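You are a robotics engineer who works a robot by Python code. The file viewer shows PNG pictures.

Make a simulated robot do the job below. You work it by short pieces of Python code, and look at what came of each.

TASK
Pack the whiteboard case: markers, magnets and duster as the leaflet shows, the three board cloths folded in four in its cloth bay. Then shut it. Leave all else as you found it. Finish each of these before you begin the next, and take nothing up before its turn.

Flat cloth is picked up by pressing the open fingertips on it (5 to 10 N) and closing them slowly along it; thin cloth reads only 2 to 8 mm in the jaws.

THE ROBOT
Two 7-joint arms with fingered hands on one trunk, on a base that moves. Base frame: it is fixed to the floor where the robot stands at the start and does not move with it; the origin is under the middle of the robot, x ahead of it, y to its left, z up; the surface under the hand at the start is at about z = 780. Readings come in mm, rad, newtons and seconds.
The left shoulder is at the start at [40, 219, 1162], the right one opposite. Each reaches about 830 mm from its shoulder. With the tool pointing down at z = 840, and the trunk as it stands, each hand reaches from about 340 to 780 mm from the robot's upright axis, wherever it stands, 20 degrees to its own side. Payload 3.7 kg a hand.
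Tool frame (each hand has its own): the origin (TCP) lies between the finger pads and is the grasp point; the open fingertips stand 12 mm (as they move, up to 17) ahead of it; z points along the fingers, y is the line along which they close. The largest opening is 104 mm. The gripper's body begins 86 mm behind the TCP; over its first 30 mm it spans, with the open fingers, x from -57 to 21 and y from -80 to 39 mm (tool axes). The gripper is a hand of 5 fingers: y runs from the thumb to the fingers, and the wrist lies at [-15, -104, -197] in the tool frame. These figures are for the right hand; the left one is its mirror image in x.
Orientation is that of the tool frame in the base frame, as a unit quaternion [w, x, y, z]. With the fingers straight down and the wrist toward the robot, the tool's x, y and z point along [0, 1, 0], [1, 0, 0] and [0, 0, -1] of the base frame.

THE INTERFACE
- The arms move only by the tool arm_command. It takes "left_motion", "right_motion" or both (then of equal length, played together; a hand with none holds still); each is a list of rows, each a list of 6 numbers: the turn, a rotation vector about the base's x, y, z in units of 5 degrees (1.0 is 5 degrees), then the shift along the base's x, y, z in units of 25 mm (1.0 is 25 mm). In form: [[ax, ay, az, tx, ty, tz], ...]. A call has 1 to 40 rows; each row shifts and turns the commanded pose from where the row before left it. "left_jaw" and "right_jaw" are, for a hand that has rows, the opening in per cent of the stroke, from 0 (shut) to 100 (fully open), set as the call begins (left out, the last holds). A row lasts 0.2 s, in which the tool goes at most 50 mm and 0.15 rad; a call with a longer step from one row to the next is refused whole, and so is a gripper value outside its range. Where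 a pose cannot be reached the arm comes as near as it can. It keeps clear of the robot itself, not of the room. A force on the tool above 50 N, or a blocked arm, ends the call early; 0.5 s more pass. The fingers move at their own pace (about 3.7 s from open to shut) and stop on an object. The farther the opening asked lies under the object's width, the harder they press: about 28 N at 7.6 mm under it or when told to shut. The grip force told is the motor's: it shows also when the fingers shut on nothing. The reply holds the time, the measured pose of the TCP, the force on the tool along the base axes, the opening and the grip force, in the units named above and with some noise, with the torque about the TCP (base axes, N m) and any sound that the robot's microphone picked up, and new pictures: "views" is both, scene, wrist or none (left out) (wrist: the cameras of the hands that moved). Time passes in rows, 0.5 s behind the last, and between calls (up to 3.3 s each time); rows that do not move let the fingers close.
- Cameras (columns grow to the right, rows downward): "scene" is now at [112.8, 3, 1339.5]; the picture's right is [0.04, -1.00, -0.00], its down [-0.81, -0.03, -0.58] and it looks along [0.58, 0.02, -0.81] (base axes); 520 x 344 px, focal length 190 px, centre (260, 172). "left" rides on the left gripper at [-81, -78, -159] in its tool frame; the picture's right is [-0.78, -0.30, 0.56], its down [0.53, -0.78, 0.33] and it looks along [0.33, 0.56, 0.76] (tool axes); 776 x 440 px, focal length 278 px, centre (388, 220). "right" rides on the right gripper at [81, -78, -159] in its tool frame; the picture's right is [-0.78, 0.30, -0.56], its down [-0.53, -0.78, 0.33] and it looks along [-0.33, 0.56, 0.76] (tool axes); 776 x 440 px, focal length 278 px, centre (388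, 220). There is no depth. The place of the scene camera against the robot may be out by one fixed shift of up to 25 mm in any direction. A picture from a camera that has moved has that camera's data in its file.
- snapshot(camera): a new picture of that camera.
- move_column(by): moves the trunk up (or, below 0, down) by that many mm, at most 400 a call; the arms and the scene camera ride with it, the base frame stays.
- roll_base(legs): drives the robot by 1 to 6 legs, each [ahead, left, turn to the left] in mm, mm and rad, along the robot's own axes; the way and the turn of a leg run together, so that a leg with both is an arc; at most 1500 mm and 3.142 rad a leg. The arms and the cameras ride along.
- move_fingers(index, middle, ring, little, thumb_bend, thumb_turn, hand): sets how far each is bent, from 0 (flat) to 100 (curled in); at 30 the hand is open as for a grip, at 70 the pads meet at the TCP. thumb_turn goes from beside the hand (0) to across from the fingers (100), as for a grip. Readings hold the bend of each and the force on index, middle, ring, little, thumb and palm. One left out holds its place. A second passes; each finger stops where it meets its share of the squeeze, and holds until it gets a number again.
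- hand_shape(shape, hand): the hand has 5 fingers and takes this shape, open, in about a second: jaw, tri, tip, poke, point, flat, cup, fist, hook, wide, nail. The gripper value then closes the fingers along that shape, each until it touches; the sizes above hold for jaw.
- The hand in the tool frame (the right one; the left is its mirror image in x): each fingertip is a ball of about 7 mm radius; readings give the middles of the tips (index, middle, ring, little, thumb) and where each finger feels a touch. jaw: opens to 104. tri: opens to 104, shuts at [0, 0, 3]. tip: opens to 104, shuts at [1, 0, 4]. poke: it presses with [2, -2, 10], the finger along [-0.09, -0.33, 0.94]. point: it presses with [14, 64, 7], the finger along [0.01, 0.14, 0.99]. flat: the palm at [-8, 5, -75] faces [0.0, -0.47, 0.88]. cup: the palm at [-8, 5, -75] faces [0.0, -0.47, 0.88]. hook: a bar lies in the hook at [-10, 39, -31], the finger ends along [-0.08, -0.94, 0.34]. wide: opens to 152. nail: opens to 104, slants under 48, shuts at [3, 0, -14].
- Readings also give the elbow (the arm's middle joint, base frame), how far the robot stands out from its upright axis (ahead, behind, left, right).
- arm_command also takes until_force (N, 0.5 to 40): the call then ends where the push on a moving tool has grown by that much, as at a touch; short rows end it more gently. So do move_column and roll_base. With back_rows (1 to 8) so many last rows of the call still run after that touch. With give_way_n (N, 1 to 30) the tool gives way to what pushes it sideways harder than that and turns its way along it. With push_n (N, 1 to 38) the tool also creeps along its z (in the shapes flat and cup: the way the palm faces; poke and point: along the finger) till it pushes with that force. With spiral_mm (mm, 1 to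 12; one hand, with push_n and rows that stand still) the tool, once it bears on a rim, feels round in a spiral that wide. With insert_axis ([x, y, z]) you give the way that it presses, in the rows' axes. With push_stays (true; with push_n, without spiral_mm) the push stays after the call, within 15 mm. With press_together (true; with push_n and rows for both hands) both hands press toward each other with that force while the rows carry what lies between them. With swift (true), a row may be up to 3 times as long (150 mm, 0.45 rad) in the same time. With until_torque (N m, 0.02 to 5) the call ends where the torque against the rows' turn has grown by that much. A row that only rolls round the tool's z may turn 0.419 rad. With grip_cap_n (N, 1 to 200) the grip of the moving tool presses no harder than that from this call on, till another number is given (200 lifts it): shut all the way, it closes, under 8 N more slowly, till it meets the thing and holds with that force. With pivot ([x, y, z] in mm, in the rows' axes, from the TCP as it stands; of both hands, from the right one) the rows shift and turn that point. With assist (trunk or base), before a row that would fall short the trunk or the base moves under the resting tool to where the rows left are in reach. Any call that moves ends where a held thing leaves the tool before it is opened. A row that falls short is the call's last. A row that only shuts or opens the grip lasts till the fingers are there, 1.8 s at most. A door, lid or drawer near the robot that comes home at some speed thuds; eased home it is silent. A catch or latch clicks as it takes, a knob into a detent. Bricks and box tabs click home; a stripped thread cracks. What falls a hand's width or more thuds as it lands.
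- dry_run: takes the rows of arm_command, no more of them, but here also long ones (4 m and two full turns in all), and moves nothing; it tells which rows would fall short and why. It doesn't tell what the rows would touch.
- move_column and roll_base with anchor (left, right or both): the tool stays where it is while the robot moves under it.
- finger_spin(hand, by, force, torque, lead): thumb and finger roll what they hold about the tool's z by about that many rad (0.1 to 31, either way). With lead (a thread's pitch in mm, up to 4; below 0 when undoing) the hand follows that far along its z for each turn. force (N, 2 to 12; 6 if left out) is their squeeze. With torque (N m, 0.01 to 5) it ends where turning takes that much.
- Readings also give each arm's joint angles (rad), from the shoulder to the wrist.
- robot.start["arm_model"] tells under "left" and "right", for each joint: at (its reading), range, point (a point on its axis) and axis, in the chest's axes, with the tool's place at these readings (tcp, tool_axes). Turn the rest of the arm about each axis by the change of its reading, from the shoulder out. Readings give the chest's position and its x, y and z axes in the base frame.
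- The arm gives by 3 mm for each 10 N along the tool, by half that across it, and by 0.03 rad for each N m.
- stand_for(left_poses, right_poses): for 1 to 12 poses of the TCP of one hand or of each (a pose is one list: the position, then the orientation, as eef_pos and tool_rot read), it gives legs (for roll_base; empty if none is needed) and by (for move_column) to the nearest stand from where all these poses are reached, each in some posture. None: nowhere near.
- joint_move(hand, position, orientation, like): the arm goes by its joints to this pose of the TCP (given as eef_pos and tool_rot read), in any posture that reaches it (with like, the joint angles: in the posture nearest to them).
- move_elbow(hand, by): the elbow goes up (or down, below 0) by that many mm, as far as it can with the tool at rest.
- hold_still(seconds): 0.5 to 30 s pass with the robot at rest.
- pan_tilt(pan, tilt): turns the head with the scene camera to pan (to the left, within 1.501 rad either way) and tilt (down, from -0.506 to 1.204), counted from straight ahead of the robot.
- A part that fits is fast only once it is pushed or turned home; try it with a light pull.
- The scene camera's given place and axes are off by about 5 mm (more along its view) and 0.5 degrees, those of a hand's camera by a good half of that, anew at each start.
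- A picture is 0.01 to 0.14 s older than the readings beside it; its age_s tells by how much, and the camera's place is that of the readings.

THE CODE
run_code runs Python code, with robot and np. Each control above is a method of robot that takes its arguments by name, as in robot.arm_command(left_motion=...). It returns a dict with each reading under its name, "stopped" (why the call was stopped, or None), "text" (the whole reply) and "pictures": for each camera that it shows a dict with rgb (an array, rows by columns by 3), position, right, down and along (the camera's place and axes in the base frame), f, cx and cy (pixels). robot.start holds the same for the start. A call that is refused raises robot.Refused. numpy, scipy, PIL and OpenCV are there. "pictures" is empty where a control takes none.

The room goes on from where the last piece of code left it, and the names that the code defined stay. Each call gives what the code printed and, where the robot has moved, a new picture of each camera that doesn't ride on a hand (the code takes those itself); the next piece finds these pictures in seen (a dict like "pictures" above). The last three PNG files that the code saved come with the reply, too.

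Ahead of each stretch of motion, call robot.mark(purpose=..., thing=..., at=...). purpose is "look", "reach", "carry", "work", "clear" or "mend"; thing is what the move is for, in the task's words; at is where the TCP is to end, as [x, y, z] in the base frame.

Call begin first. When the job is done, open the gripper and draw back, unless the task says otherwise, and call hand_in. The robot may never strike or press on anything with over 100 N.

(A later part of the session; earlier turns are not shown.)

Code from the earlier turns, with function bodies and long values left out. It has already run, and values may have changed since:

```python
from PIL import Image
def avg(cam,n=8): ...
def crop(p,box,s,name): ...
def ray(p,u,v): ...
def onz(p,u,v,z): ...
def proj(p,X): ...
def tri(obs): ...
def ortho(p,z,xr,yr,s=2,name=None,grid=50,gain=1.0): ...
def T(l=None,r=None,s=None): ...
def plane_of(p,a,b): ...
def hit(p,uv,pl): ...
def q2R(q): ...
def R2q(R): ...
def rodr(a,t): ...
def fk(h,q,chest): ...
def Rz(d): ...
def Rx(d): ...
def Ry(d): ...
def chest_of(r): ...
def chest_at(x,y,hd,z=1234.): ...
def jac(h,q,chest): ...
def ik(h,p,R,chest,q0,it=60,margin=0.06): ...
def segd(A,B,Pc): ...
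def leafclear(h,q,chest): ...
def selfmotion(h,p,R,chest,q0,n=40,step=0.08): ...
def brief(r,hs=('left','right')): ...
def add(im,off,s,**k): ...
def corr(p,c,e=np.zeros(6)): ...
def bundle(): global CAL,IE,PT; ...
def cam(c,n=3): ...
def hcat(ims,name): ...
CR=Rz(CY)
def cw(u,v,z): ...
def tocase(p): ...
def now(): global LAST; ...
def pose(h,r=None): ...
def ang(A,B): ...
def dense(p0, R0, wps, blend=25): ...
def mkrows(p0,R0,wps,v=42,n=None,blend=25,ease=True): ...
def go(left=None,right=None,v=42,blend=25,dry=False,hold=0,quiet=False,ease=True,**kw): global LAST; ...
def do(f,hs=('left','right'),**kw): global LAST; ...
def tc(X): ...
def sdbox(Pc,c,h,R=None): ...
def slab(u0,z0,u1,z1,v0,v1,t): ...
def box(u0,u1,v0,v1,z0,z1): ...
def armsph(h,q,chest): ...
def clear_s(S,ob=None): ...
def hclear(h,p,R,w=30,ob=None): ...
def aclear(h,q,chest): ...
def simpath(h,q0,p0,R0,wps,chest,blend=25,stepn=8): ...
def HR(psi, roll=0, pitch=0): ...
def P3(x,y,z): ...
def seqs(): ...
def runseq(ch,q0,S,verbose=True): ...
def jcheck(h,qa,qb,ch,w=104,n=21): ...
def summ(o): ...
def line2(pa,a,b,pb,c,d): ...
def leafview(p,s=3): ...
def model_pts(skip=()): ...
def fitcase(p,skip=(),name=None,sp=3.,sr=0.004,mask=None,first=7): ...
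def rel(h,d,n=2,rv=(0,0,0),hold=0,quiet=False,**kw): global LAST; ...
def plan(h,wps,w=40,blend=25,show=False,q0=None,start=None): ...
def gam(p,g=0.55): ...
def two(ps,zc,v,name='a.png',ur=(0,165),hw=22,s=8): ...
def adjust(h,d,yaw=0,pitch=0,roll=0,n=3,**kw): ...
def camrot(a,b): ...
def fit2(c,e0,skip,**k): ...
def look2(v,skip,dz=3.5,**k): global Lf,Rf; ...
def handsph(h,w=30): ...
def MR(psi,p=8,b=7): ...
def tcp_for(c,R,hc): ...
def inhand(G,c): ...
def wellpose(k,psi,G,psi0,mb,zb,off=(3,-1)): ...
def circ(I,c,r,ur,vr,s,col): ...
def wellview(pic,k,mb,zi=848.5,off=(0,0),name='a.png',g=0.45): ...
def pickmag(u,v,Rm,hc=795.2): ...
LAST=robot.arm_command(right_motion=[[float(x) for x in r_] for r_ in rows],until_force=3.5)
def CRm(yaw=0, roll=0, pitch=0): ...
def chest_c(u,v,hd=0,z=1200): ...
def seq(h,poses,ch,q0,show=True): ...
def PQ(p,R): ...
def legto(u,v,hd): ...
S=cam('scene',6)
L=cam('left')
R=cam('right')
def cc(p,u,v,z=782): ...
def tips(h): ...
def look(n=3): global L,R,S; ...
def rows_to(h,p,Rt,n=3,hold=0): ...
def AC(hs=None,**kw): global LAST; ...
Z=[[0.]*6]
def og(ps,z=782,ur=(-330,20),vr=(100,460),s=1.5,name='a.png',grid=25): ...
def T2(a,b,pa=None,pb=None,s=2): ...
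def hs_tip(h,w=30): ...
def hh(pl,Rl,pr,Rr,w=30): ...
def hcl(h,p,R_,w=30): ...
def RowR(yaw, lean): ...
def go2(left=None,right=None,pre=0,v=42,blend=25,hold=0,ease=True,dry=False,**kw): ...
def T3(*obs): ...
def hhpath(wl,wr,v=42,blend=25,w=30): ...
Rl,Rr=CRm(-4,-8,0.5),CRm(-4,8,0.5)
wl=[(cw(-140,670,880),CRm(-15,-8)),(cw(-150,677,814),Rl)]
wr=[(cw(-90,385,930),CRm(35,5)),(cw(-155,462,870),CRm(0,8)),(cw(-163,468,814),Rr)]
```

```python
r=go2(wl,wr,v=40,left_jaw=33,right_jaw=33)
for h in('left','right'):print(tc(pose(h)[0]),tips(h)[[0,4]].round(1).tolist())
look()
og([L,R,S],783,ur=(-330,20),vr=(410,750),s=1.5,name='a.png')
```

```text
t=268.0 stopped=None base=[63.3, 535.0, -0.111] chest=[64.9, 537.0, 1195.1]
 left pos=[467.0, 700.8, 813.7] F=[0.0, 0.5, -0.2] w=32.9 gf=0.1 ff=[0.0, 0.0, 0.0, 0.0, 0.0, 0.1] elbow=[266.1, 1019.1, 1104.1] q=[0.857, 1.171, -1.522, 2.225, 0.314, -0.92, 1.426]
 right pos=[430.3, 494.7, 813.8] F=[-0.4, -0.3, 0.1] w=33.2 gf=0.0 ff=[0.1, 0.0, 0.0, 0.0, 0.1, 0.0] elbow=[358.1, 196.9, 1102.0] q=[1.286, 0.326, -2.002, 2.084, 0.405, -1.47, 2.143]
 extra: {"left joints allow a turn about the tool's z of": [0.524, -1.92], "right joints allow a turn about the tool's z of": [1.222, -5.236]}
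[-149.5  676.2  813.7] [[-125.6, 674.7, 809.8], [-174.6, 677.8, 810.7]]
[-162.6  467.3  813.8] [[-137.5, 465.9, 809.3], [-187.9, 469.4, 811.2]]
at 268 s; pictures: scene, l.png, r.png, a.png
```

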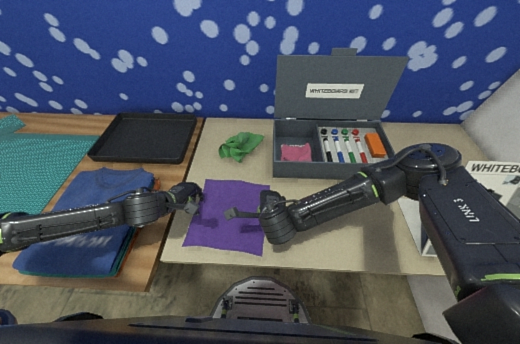

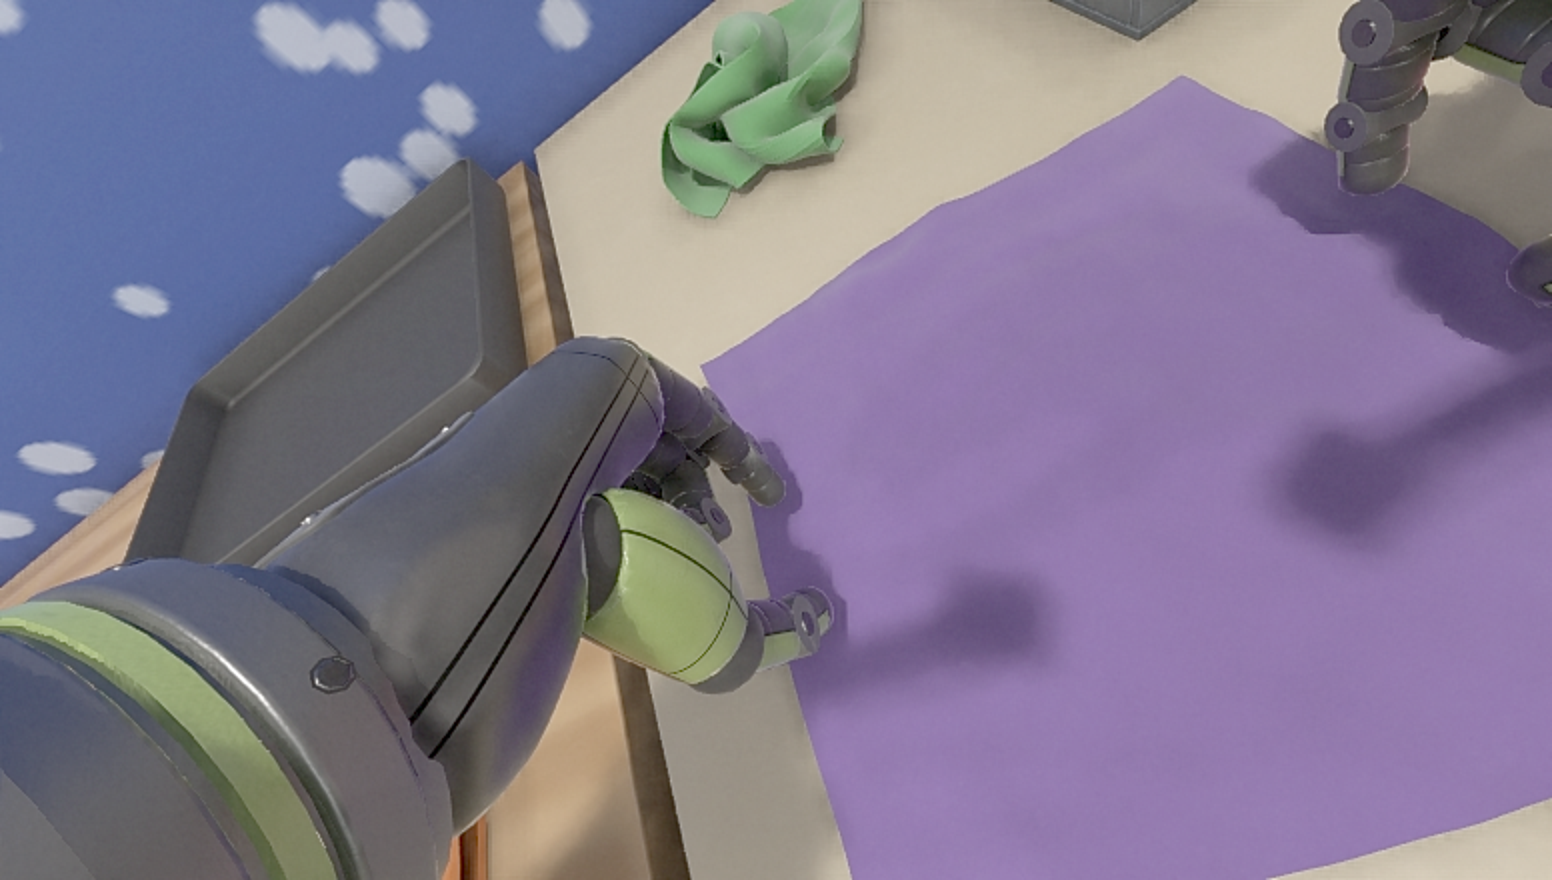

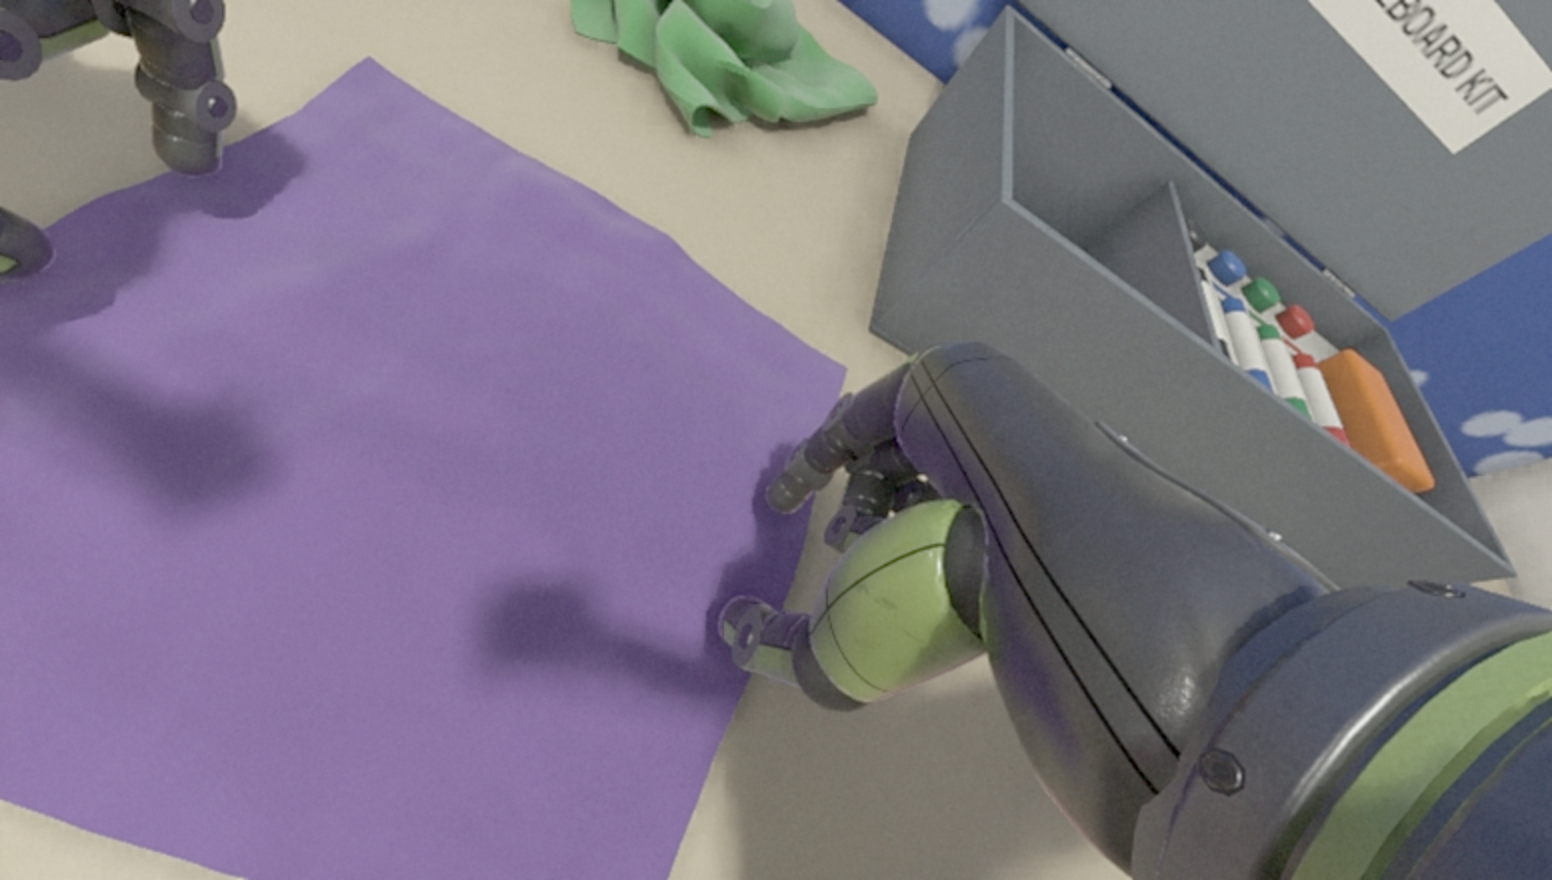

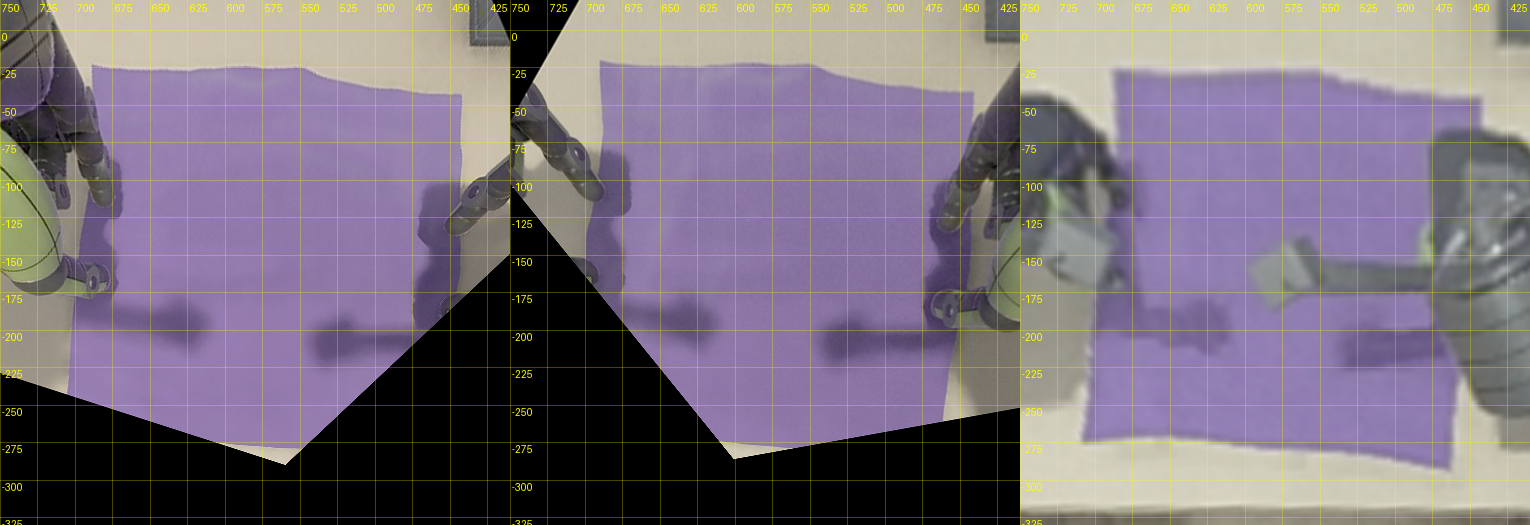

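```python
r=AC(left_motion=rows_to('left',cw(-149.3,678,801),CRm(-4,-8,1),2,3),right_motion=rows_to('right',cw(-165,464.5,800),CRm(-4,8,1.5),2,3),push_n=5)
for h in('left','right'):print(tc(pose(h)[0]),tips(h)[[0,4]].round(1).tolist())
robot.mark(purpose='work',thing='purple board cloth',at=[float(x) for x in pose('right')[0].round()])
r=AC(left_motion=Z*3,right_motion=Z*3,push_n=5,left_jaw=0,right_jaw=0,grip_cap_n=10)
for h in('left','right'):print(tc(pose(h)[0]),LAST[h+'_fingertips'][0],LAST[h+'_fingertips'][4])
look()
```

```text
t=269.5 stopped=None base=[63.3, 535.0, -0.111] chest=[64.3, 536.8, 1195.1]
 left pos=[467.2, 701.4, 792.4] F=[-0.4, 1.4, 5.0] w=33.2 gf=0.0 ff=[0.0, 0.0, 0.0, 0.0, 0.0, 0.0] elbow=[266.8, 1015.1, 1091.8] q=[0.808, 1.14, -1.525, 2.175, 0.243, -0.902, 1.457]
 right pos=[427.3, 493.2, 792.4] F=[-0.2, -0.4, 2.5] w=33.6 gf=0.0 ff=[0.0, 0.0, 0.1, 0.0, 0.0, 0.0] elbow=[353.0, 198.0, 1084.9] q=[1.232, 0.323, -2.032, 2.047, 0.328, -1.457, 2.168]
 extra: {'left_mean force': [-0.05, 0.85, 1.75], 'right_mean force': [-0.15, -0.36, 1.13], "left joints allow a turn about the tool's z of": [0.698, -1.92], "right joints allow a turn about the tool's z of": [1.396, -6.283]}
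[-149.4  676.8  792.4] [[-125.5, 675.6, 788.6], [-174.5, 678.3, 789.4]]
[-165.5  465.5  792.4] [[-140.3, 463.8, 788.2], [-189.3, 468.4, 789.6]]
t=272.6 stopped=None base=[63.3, 535.0, -0.111] chest=[63.9, 536.7, 1195.0]
 left pos=[467.5, 700.9, 793.0] F=[-1.0, 0.5, 5.1] w=0.0 gf=10.5 ff=[0.0, 0.0, 0.1, 0.1, 0.0, 0.0] elbow=[267.9, 1014.9, 1092.0] q=[0.808, 1.14, -1.524, 2.175, 0.244, -0.901, 1.457]
 right pos=[428.0, 494.3, 792.1] F=[-1.2, -0.2, 4.2] w=0.0 gf=10.2 ff=[0.1, 0.0, 0.0, 0.0, 0.0, 0.0] elbow=[353.1, 198.9, 1085.1] q=[1.23, 0.319, -2.03, 2.042, 0.33, -1.456, 2.166]
 extra: {'left_mean force': [-0.74, 0.36, 5.25], 'right_mean force': [-1.21, -0.16, 4.36], "left joints allow a turn about the tool's z of": [0.698, -1.92], "right joints allow a turn about the tool's z of": [1.396, -6.283]}
[-149.   676.4  793. ] [-2.1, 2.4, 3.6] [-0.3, -11.1, 4.0]
[-164.9  466.6  792.1] [6.1, 3.0, 4.3] [0.9, -8.8, 3.2]
at 273 s; pictures: scene, l.png, r.png
```

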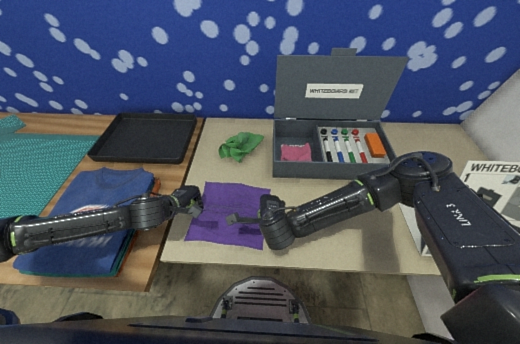

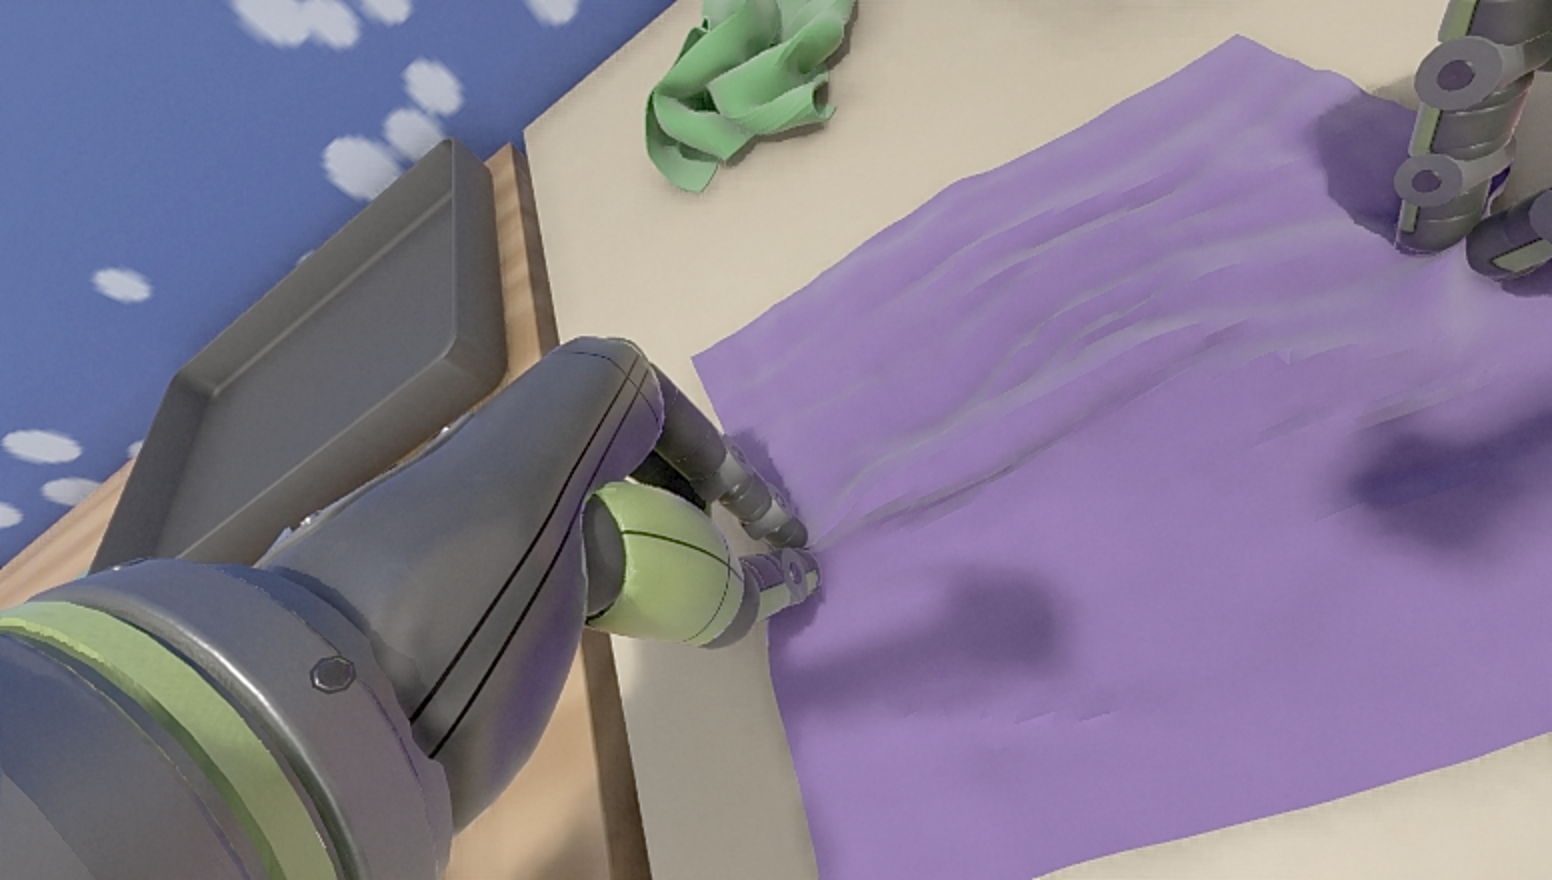

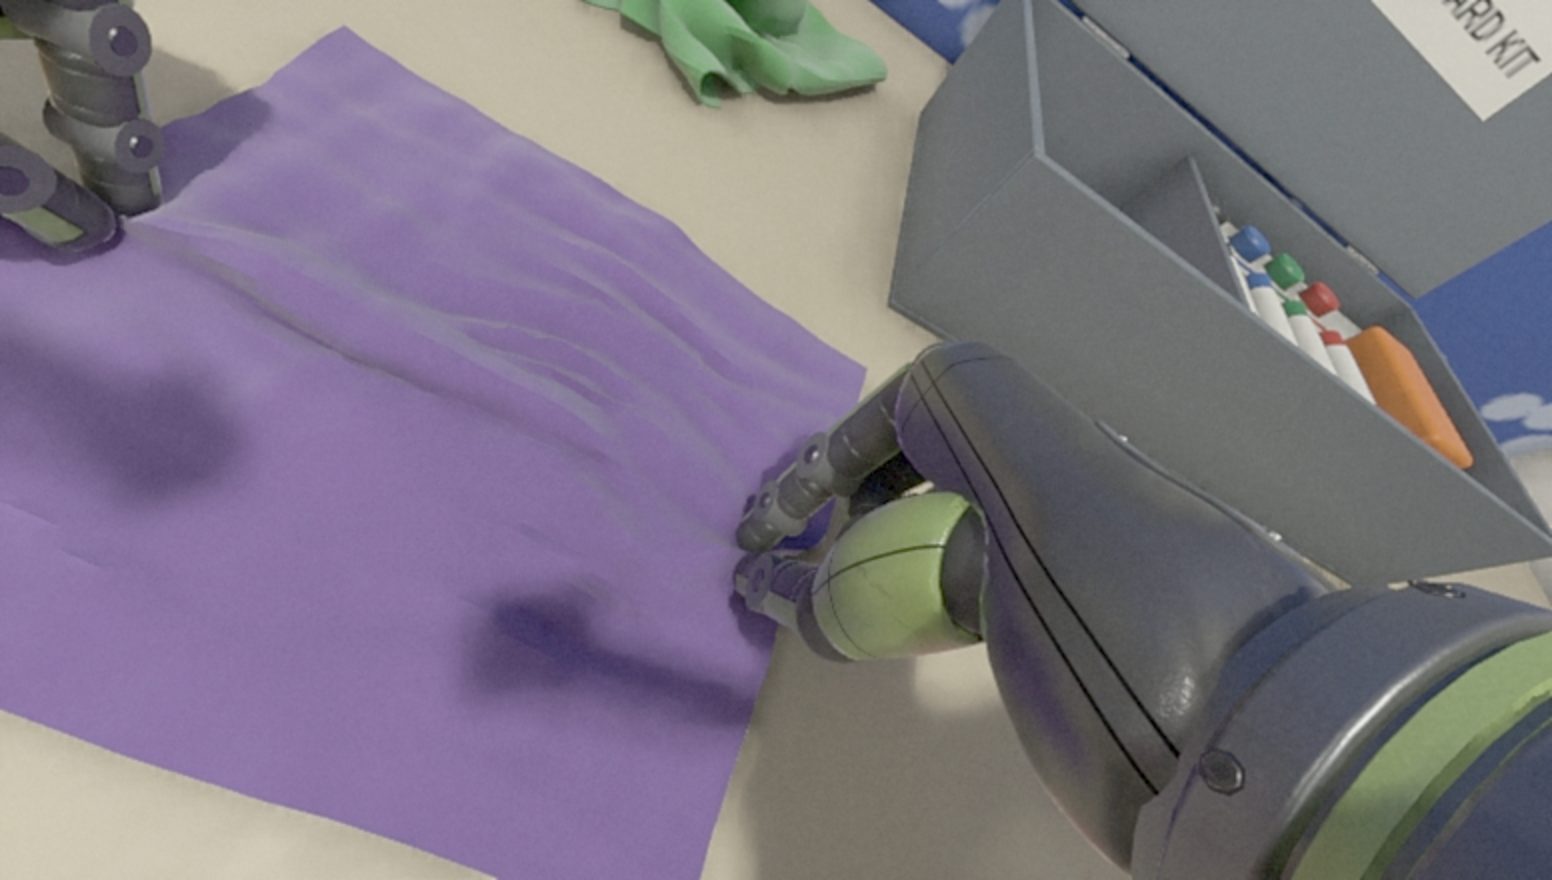

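```python
(pl,Rl),(pr,Rr)=pose('left'),pose('right')
r=go2([(pl+CR@[5,-1.5,42],Rl)],[(pr+CR@[5,1,42],Rr)],v=12)
for h in('left','right'):print(tc(pose(h)[0]),LAST[h+'_fingertips'][0],LAST[h+'_fingertips'][4])
look()
```

```text
t=274.1 stopped=None base=[63.3, 535.0, -0.111] chest=[64.9, 537.0, 1194.5]
 left pos=[472.5, 699.9, 833.4] F=[0.1, 0.2, -0.2] w=0.0 gf=9.8 ff=[0.1, 0.1, 0.0, 0.0, 0.1, 0.0] elbow=[268.0, 1020.1, 1108.0] q=[0.885, 1.178, -1.482, 2.258, 0.375, -0.97, 1.395]
 right pos=[432.6, 494.3, 833.1] F=[-0.3, -0.3, 0.0] w=0.0 gf=9.8 ff=[0.0, 0.1, 0.1, 0.0, 0.0, 0.0] elbow=[358.9, 192.9, 1109.0] q=[1.309, 0.339, -1.967, 2.124, 0.428, -1.506, 2.136]
 extra: {"left joints allow a turn about the tool's z of": [0.524, -1.745], "right joints allow a turn about the tool's z of": [1.222, -4.887]}
[-143.9  676.   833.4] [-2.1, 2.4, 3.6] [-0.3, -11.1, 4.0]
[-160.3  467.2  833.1] [6.1, 3.0, 4.3] [0.5, -8.4, 3.4]
at 274 s; pictures: scene, l.png, r.png
```

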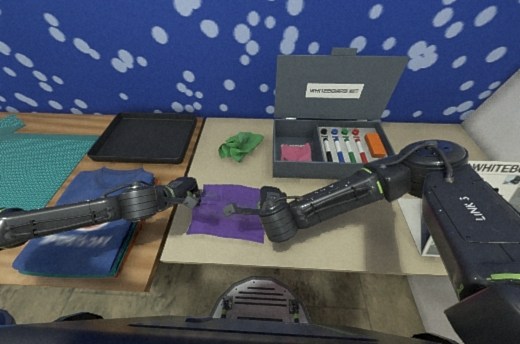

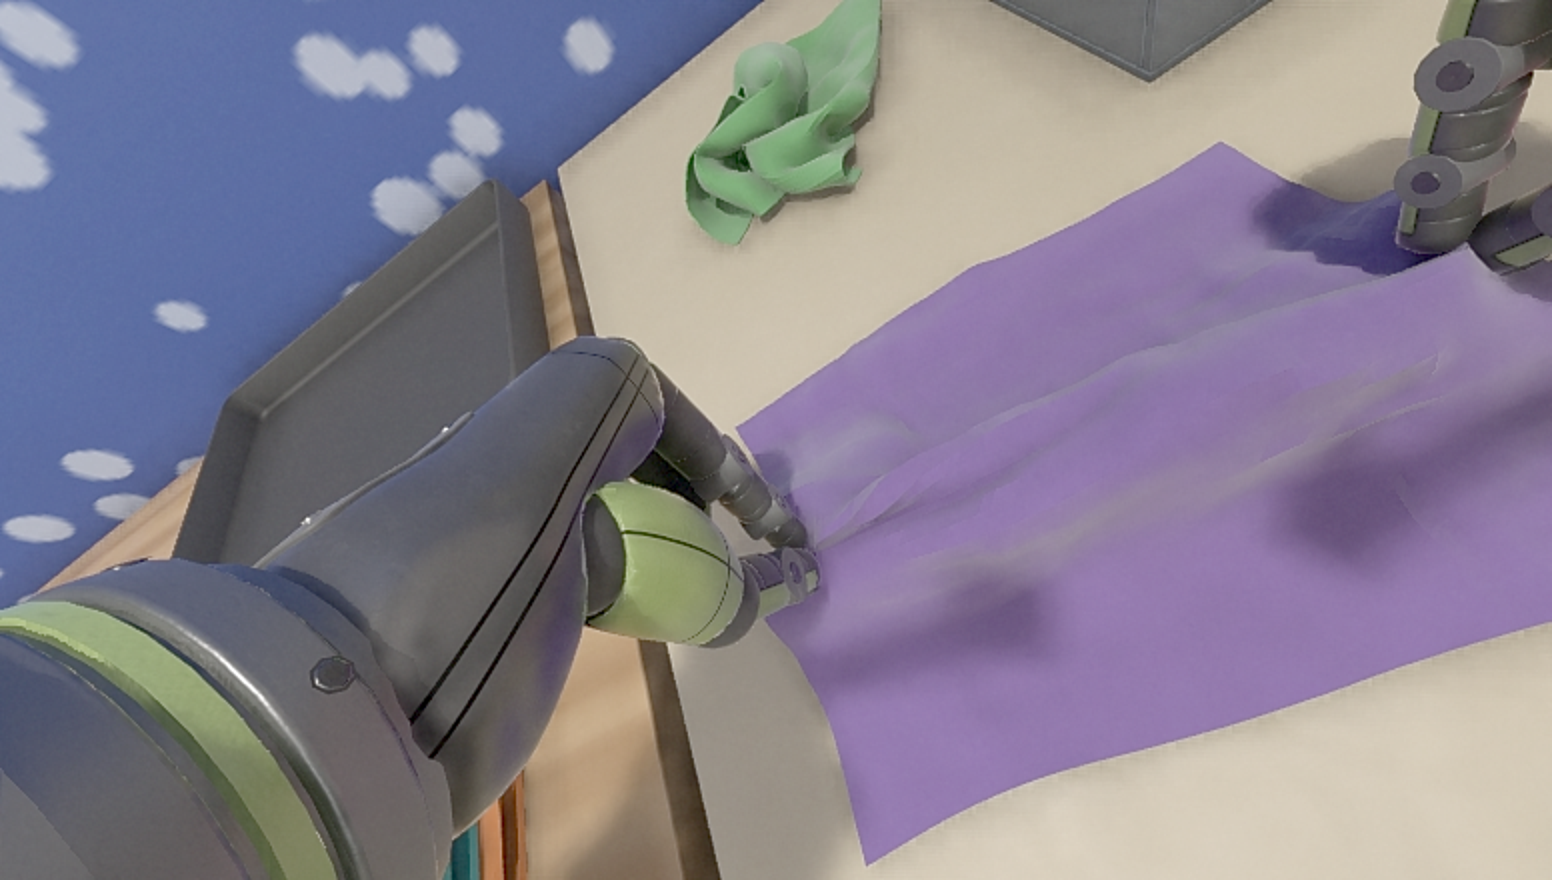

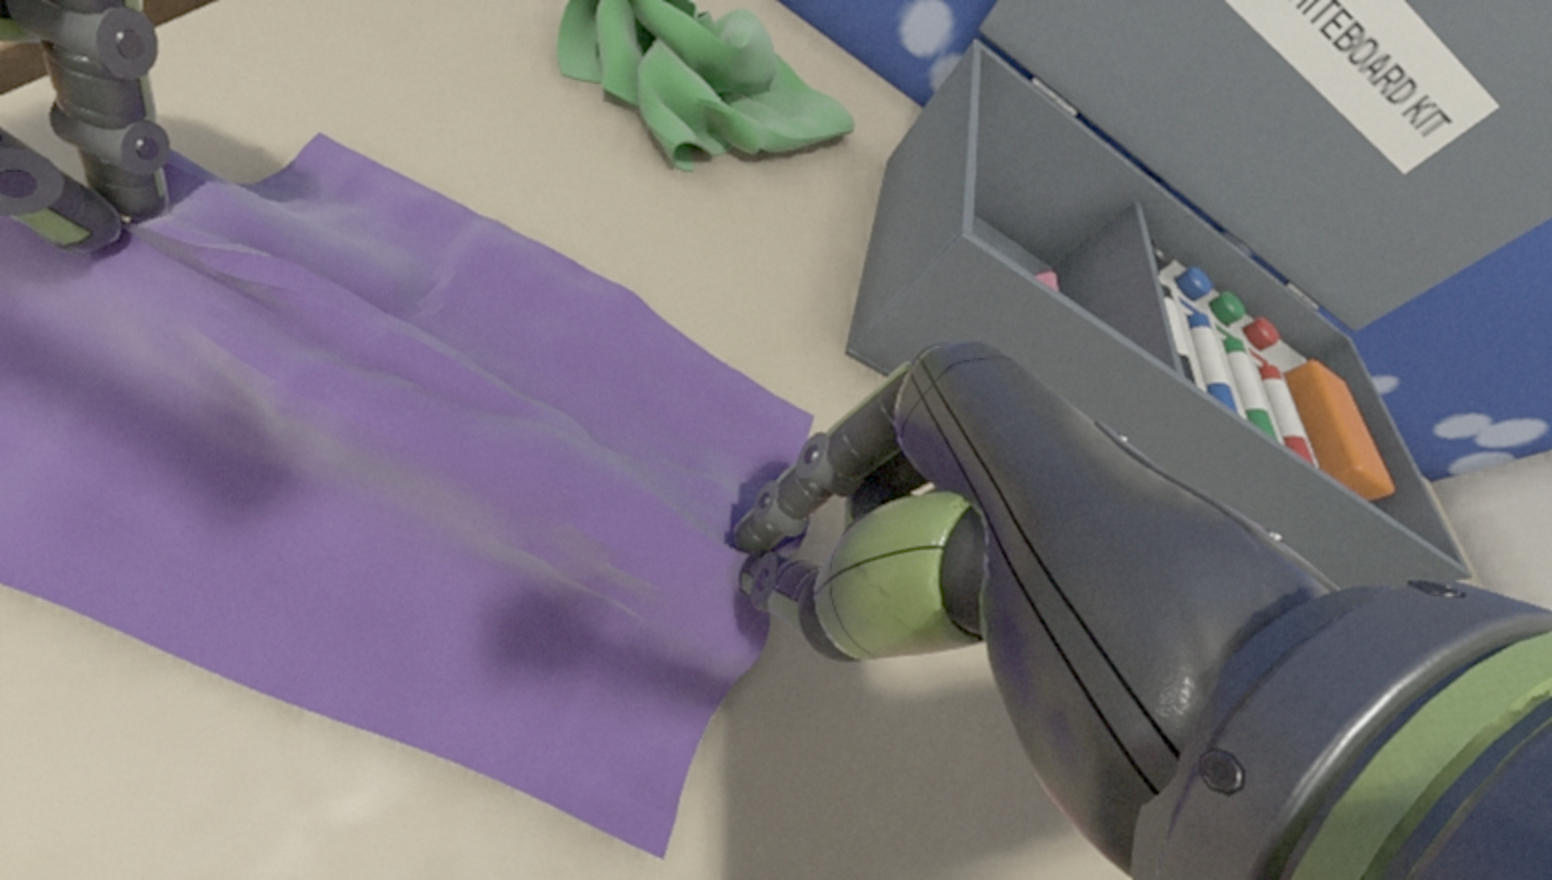

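```python
robot.mark(purpose='work',thing='purple board cloth',at=[float(x) for x in cw(-76,376,930).round()])
wl=[(cw(-128,674,925),CRm(-2,-8)),(cw(-76,584,930),CRm(0,-8))];wr=[(cw(-136,466.2,925),CRm(-2,8)),(cw(-76,376,930),CRm(0,8))]
plan('left',wl);plan('right',wr)
r=go2(wl,wr,v=19,blend=30,hold=1)
for h in('left','right'):print(tc(pose(h)[0]),LAST[h+'_fingertips'][0],LAST[h+'_fingertips'][4])
look()
crop(gam(S),(170,130,370,280),6,'s.png')
```

```text
left fail 0 arm (318.9, 'front', 19) hand (155.9, 'front', 18) @20/21 lim 0.18 j4 jump 0.04 min|q6| 0.97 q [1.18, 0.81, -1.38, 2.15, 0.7, -1.36, 1.39] elbow [ 367.  941. 1109.]
right fail 0 arm (126.2, 'leaf', 7) hand (60.9, 'front', 19) @21/22 lim 0.33 j4 jump 0.03 min|q6| 1.19 q [1.57, 0.72, -1.83, 2.13, 0.76, -1.19, 1.68] elbow [ 305.   94. 1190.]
t=277.4 stopped=None base=[63.3, 535.0, -0.111] chest=[65.7, 535.5, 1195.1]
 left pos=[529.9, 599.7, 930.6] F=[-0.1, 0.5, -0.3] w=0.0 gf=9.8 ff=[0.0, 0.1, 0.0, 0.0, 0.0, 0.1] elbow=[366.2, 940.1, 1110.1] q=[1.175, 0.813, -1.374, 2.162, 0.689, -1.361, 1.4]
 right pos=[506.7, 393.1, 930.0] F=[-0.6, -0.5, 0.1] w=0.0 gf=9.7 ff=[0.0, 0.0, 0.0, 0.1, 0.0, 0.0] elbow=[306.0, 92.1, 1189.0] q=[1.564, 0.719, -1.82, 2.138, 0.757, -1.216, 1.682]
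 extra: {"left joints allow a turn about the tool's z of": [4.014, -1.745], "right joints allow a turn about the tool's z of": [1.745, -0.873]}
[-75.6 582.9 930.6] [-2.1, 2.4, 3.6] [0.0, -11.0, 4.1]
[-75.2 375.  930. ] [6.1, 3.0, 4.3] [-1.5, -8.3, 2.9]
at 278 s; pictures: scene, l.png, r.png, s.png
```

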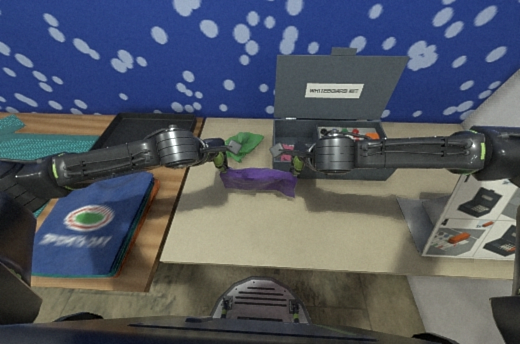

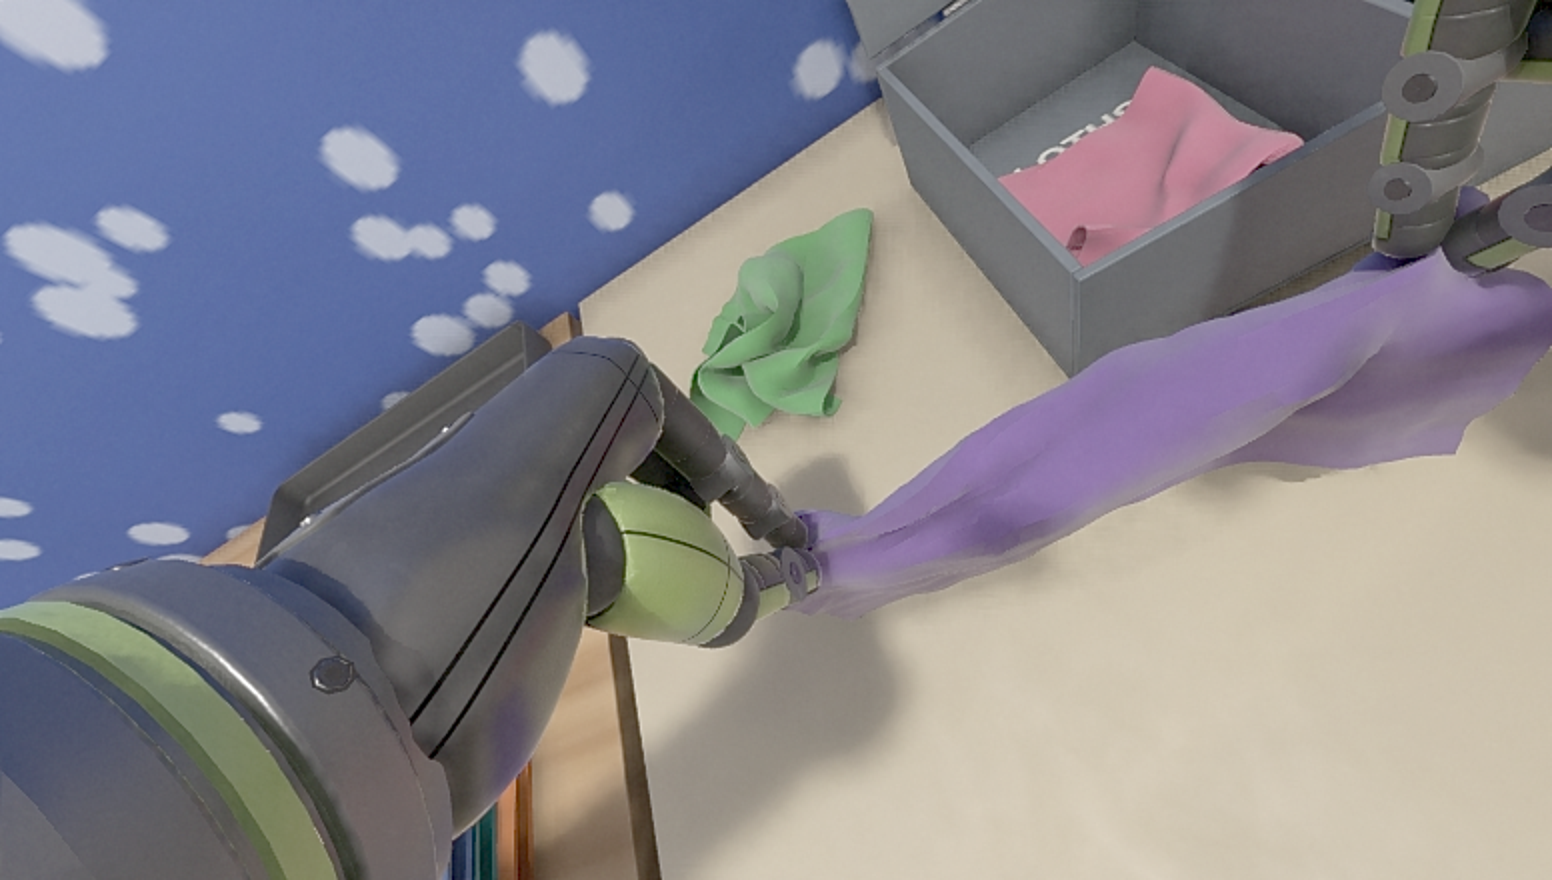

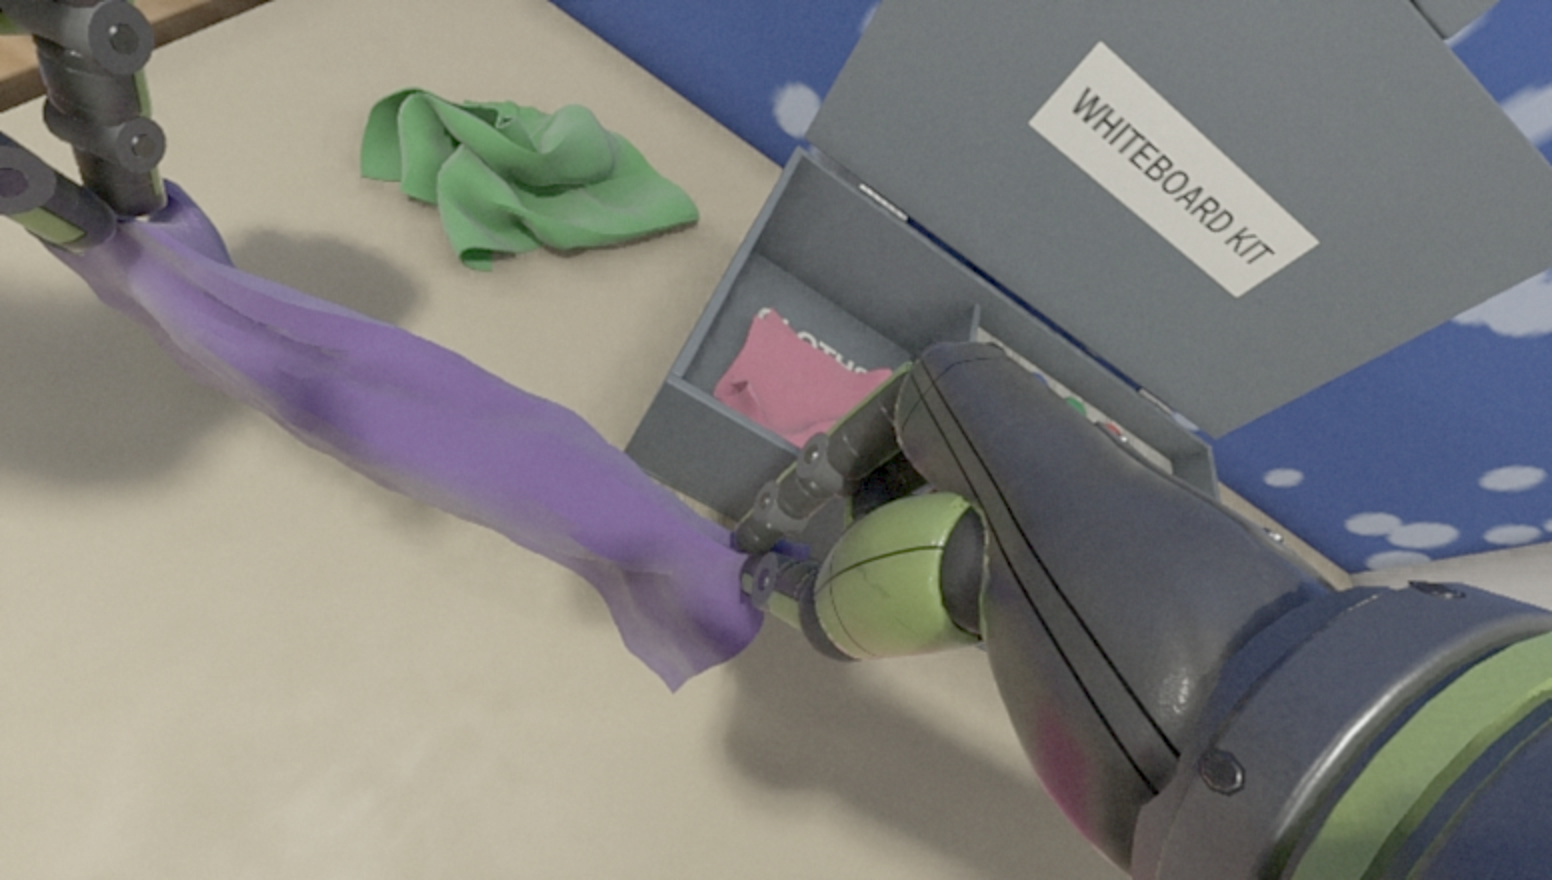

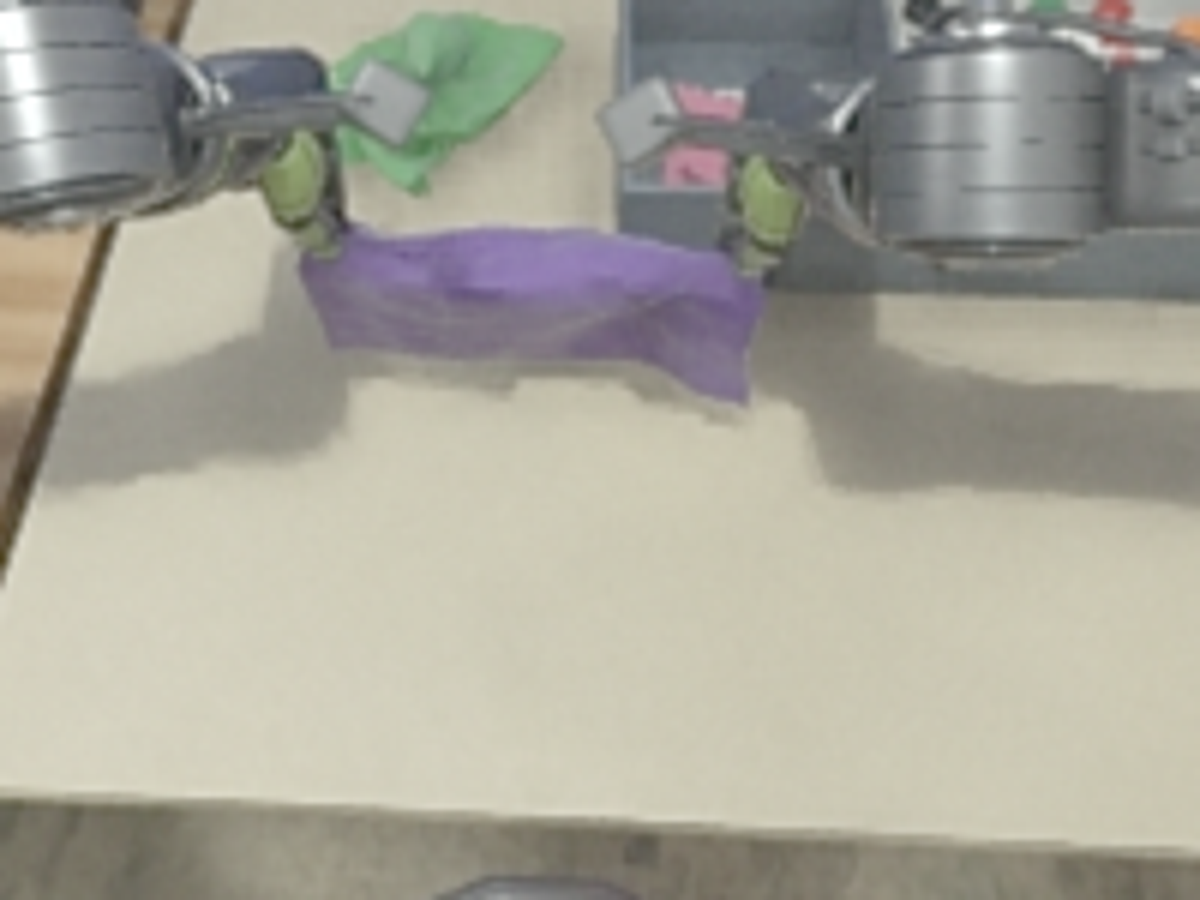

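```python
print(T3((L,1455/2,455/2),(R,675/2,692/2),(S,170+748/6,130+405/6)),T3((L,861/2,617/2),(R,108/2,305/2),(S,170+332/6,130+348/6)))
path=[(-72,912,0),(-105,902,0),(-142,880,2),(-182,838,5),(-212,805,8)]
wl=[(cw(u-0.5,583,z+1),CRm(0,-8,p)) for u,z,p in path];wr=[(cw(u,375,z),CRm(0,8,p)) for u,z,p in path]
ex=[(cw(-235,583,812),CRm(-8,-8,6))],[(cw(-235,375,812),CRm(8,8,6))]
plan('left',wl+ex[0]);plan('right',wr+ex[1])
go2(wl+ex[0],wr+ex[1],v=18,blend=15,dry=True)
```

```text
(array([-116.9,  361.6,  827.4]), [1.3, 1.0, 0.6]) (array([-95.3, 587.8, 870. ]), [7.4, 17.0, 16.1])
left fail 0 arm (311.4, 'lwall', 19) hand (151.8, 'front', 18) @1/26 lim 0.08 j4 jump 0.06 min|q6| 1.31 q [0.75, 0.94, -1.72, 2.43, -0.14, -1.31, 1.67] elbow [ 290.  976. 1043.]
right fail 0 arm (99.8, 'leaf', 8) hand (52.7, 'front', 19) @1/26 lim 0.10 j4 jump 0.05 min|q6| 1.19 q [1.16, 0.72, -2.17, 2.41, -0.09, -1.43, 2.01] elbow [ 279.   94. 1085.]
16 every row is in reach
left fingertips at the last pose, as now bent (base frame): [[373.0, 615.0, 808.0], [367.0, 636.0, 868.0], [368.0, 655.0, 871.0], [371.0, 666.0, 875.0], [360.0, 620.0, 806.0]]
right fingertips at the last pose, as now bent (base frame): [[351.0, 418.0, 809.0], [340.0, 395.0, 868.0], [337.0, 378.0, 873.0], [337.0, 365.0, 876.0], [340.0, 411.0, 808.0]]
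at 278 s; pictures: scene
```

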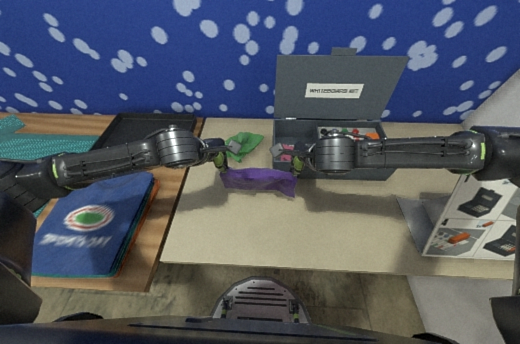

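```python
robot.mark(purpose='work',thing='purple board cloth',at=[float(x) for x in wr[-1][0].round()])
r=go2(wl,wr,v=16,blend=15)
for h in('left','right'):print(tc(pose(h)[0]))
look()
og([L,R,S],785,ur=(-300,20),vr=(310,650),s=1.5)
```

```text
t=281.0 stopped=None base=[63.3, 535.0, -0.111] chest=[64.4, 535.9, 1193.9]
 left pos=[393.0, 615.5, 806.0] F=[0.2, 0.4, 0.0] w=0.0 gf=10.3 ff=[0.0, 0.0, 0.0, 0.0, 0.0, 0.1] elbow=[296.9, 959.0, 1026.0] q=[0.721, 0.86, -1.686, 2.381, -0.157, -1.431, 1.751]
 right pos=[370.5, 408.6, 805.0] F=[-0.4, -0.4, 0.2] w=0.0 gf=10.2 ff=[0.0, 0.0, 0.1, 0.0, 0.0, 0.1] elbow=[286.1, 107.0, 1071.0] q=[1.119, 0.661, -2.112, 2.353, -0.061, -1.531, 2.077]
 extra: {"left joints allow a turn about the tool's z of": [1.571, -0.698], "right joints allow a turn about the tool's z of": [1.047, -5.934]}
[-213.4  583.1  806. ]
[-212.3  375.   805. ]
at 281 s; pictures: scene, l.png, r.png, a.png
```

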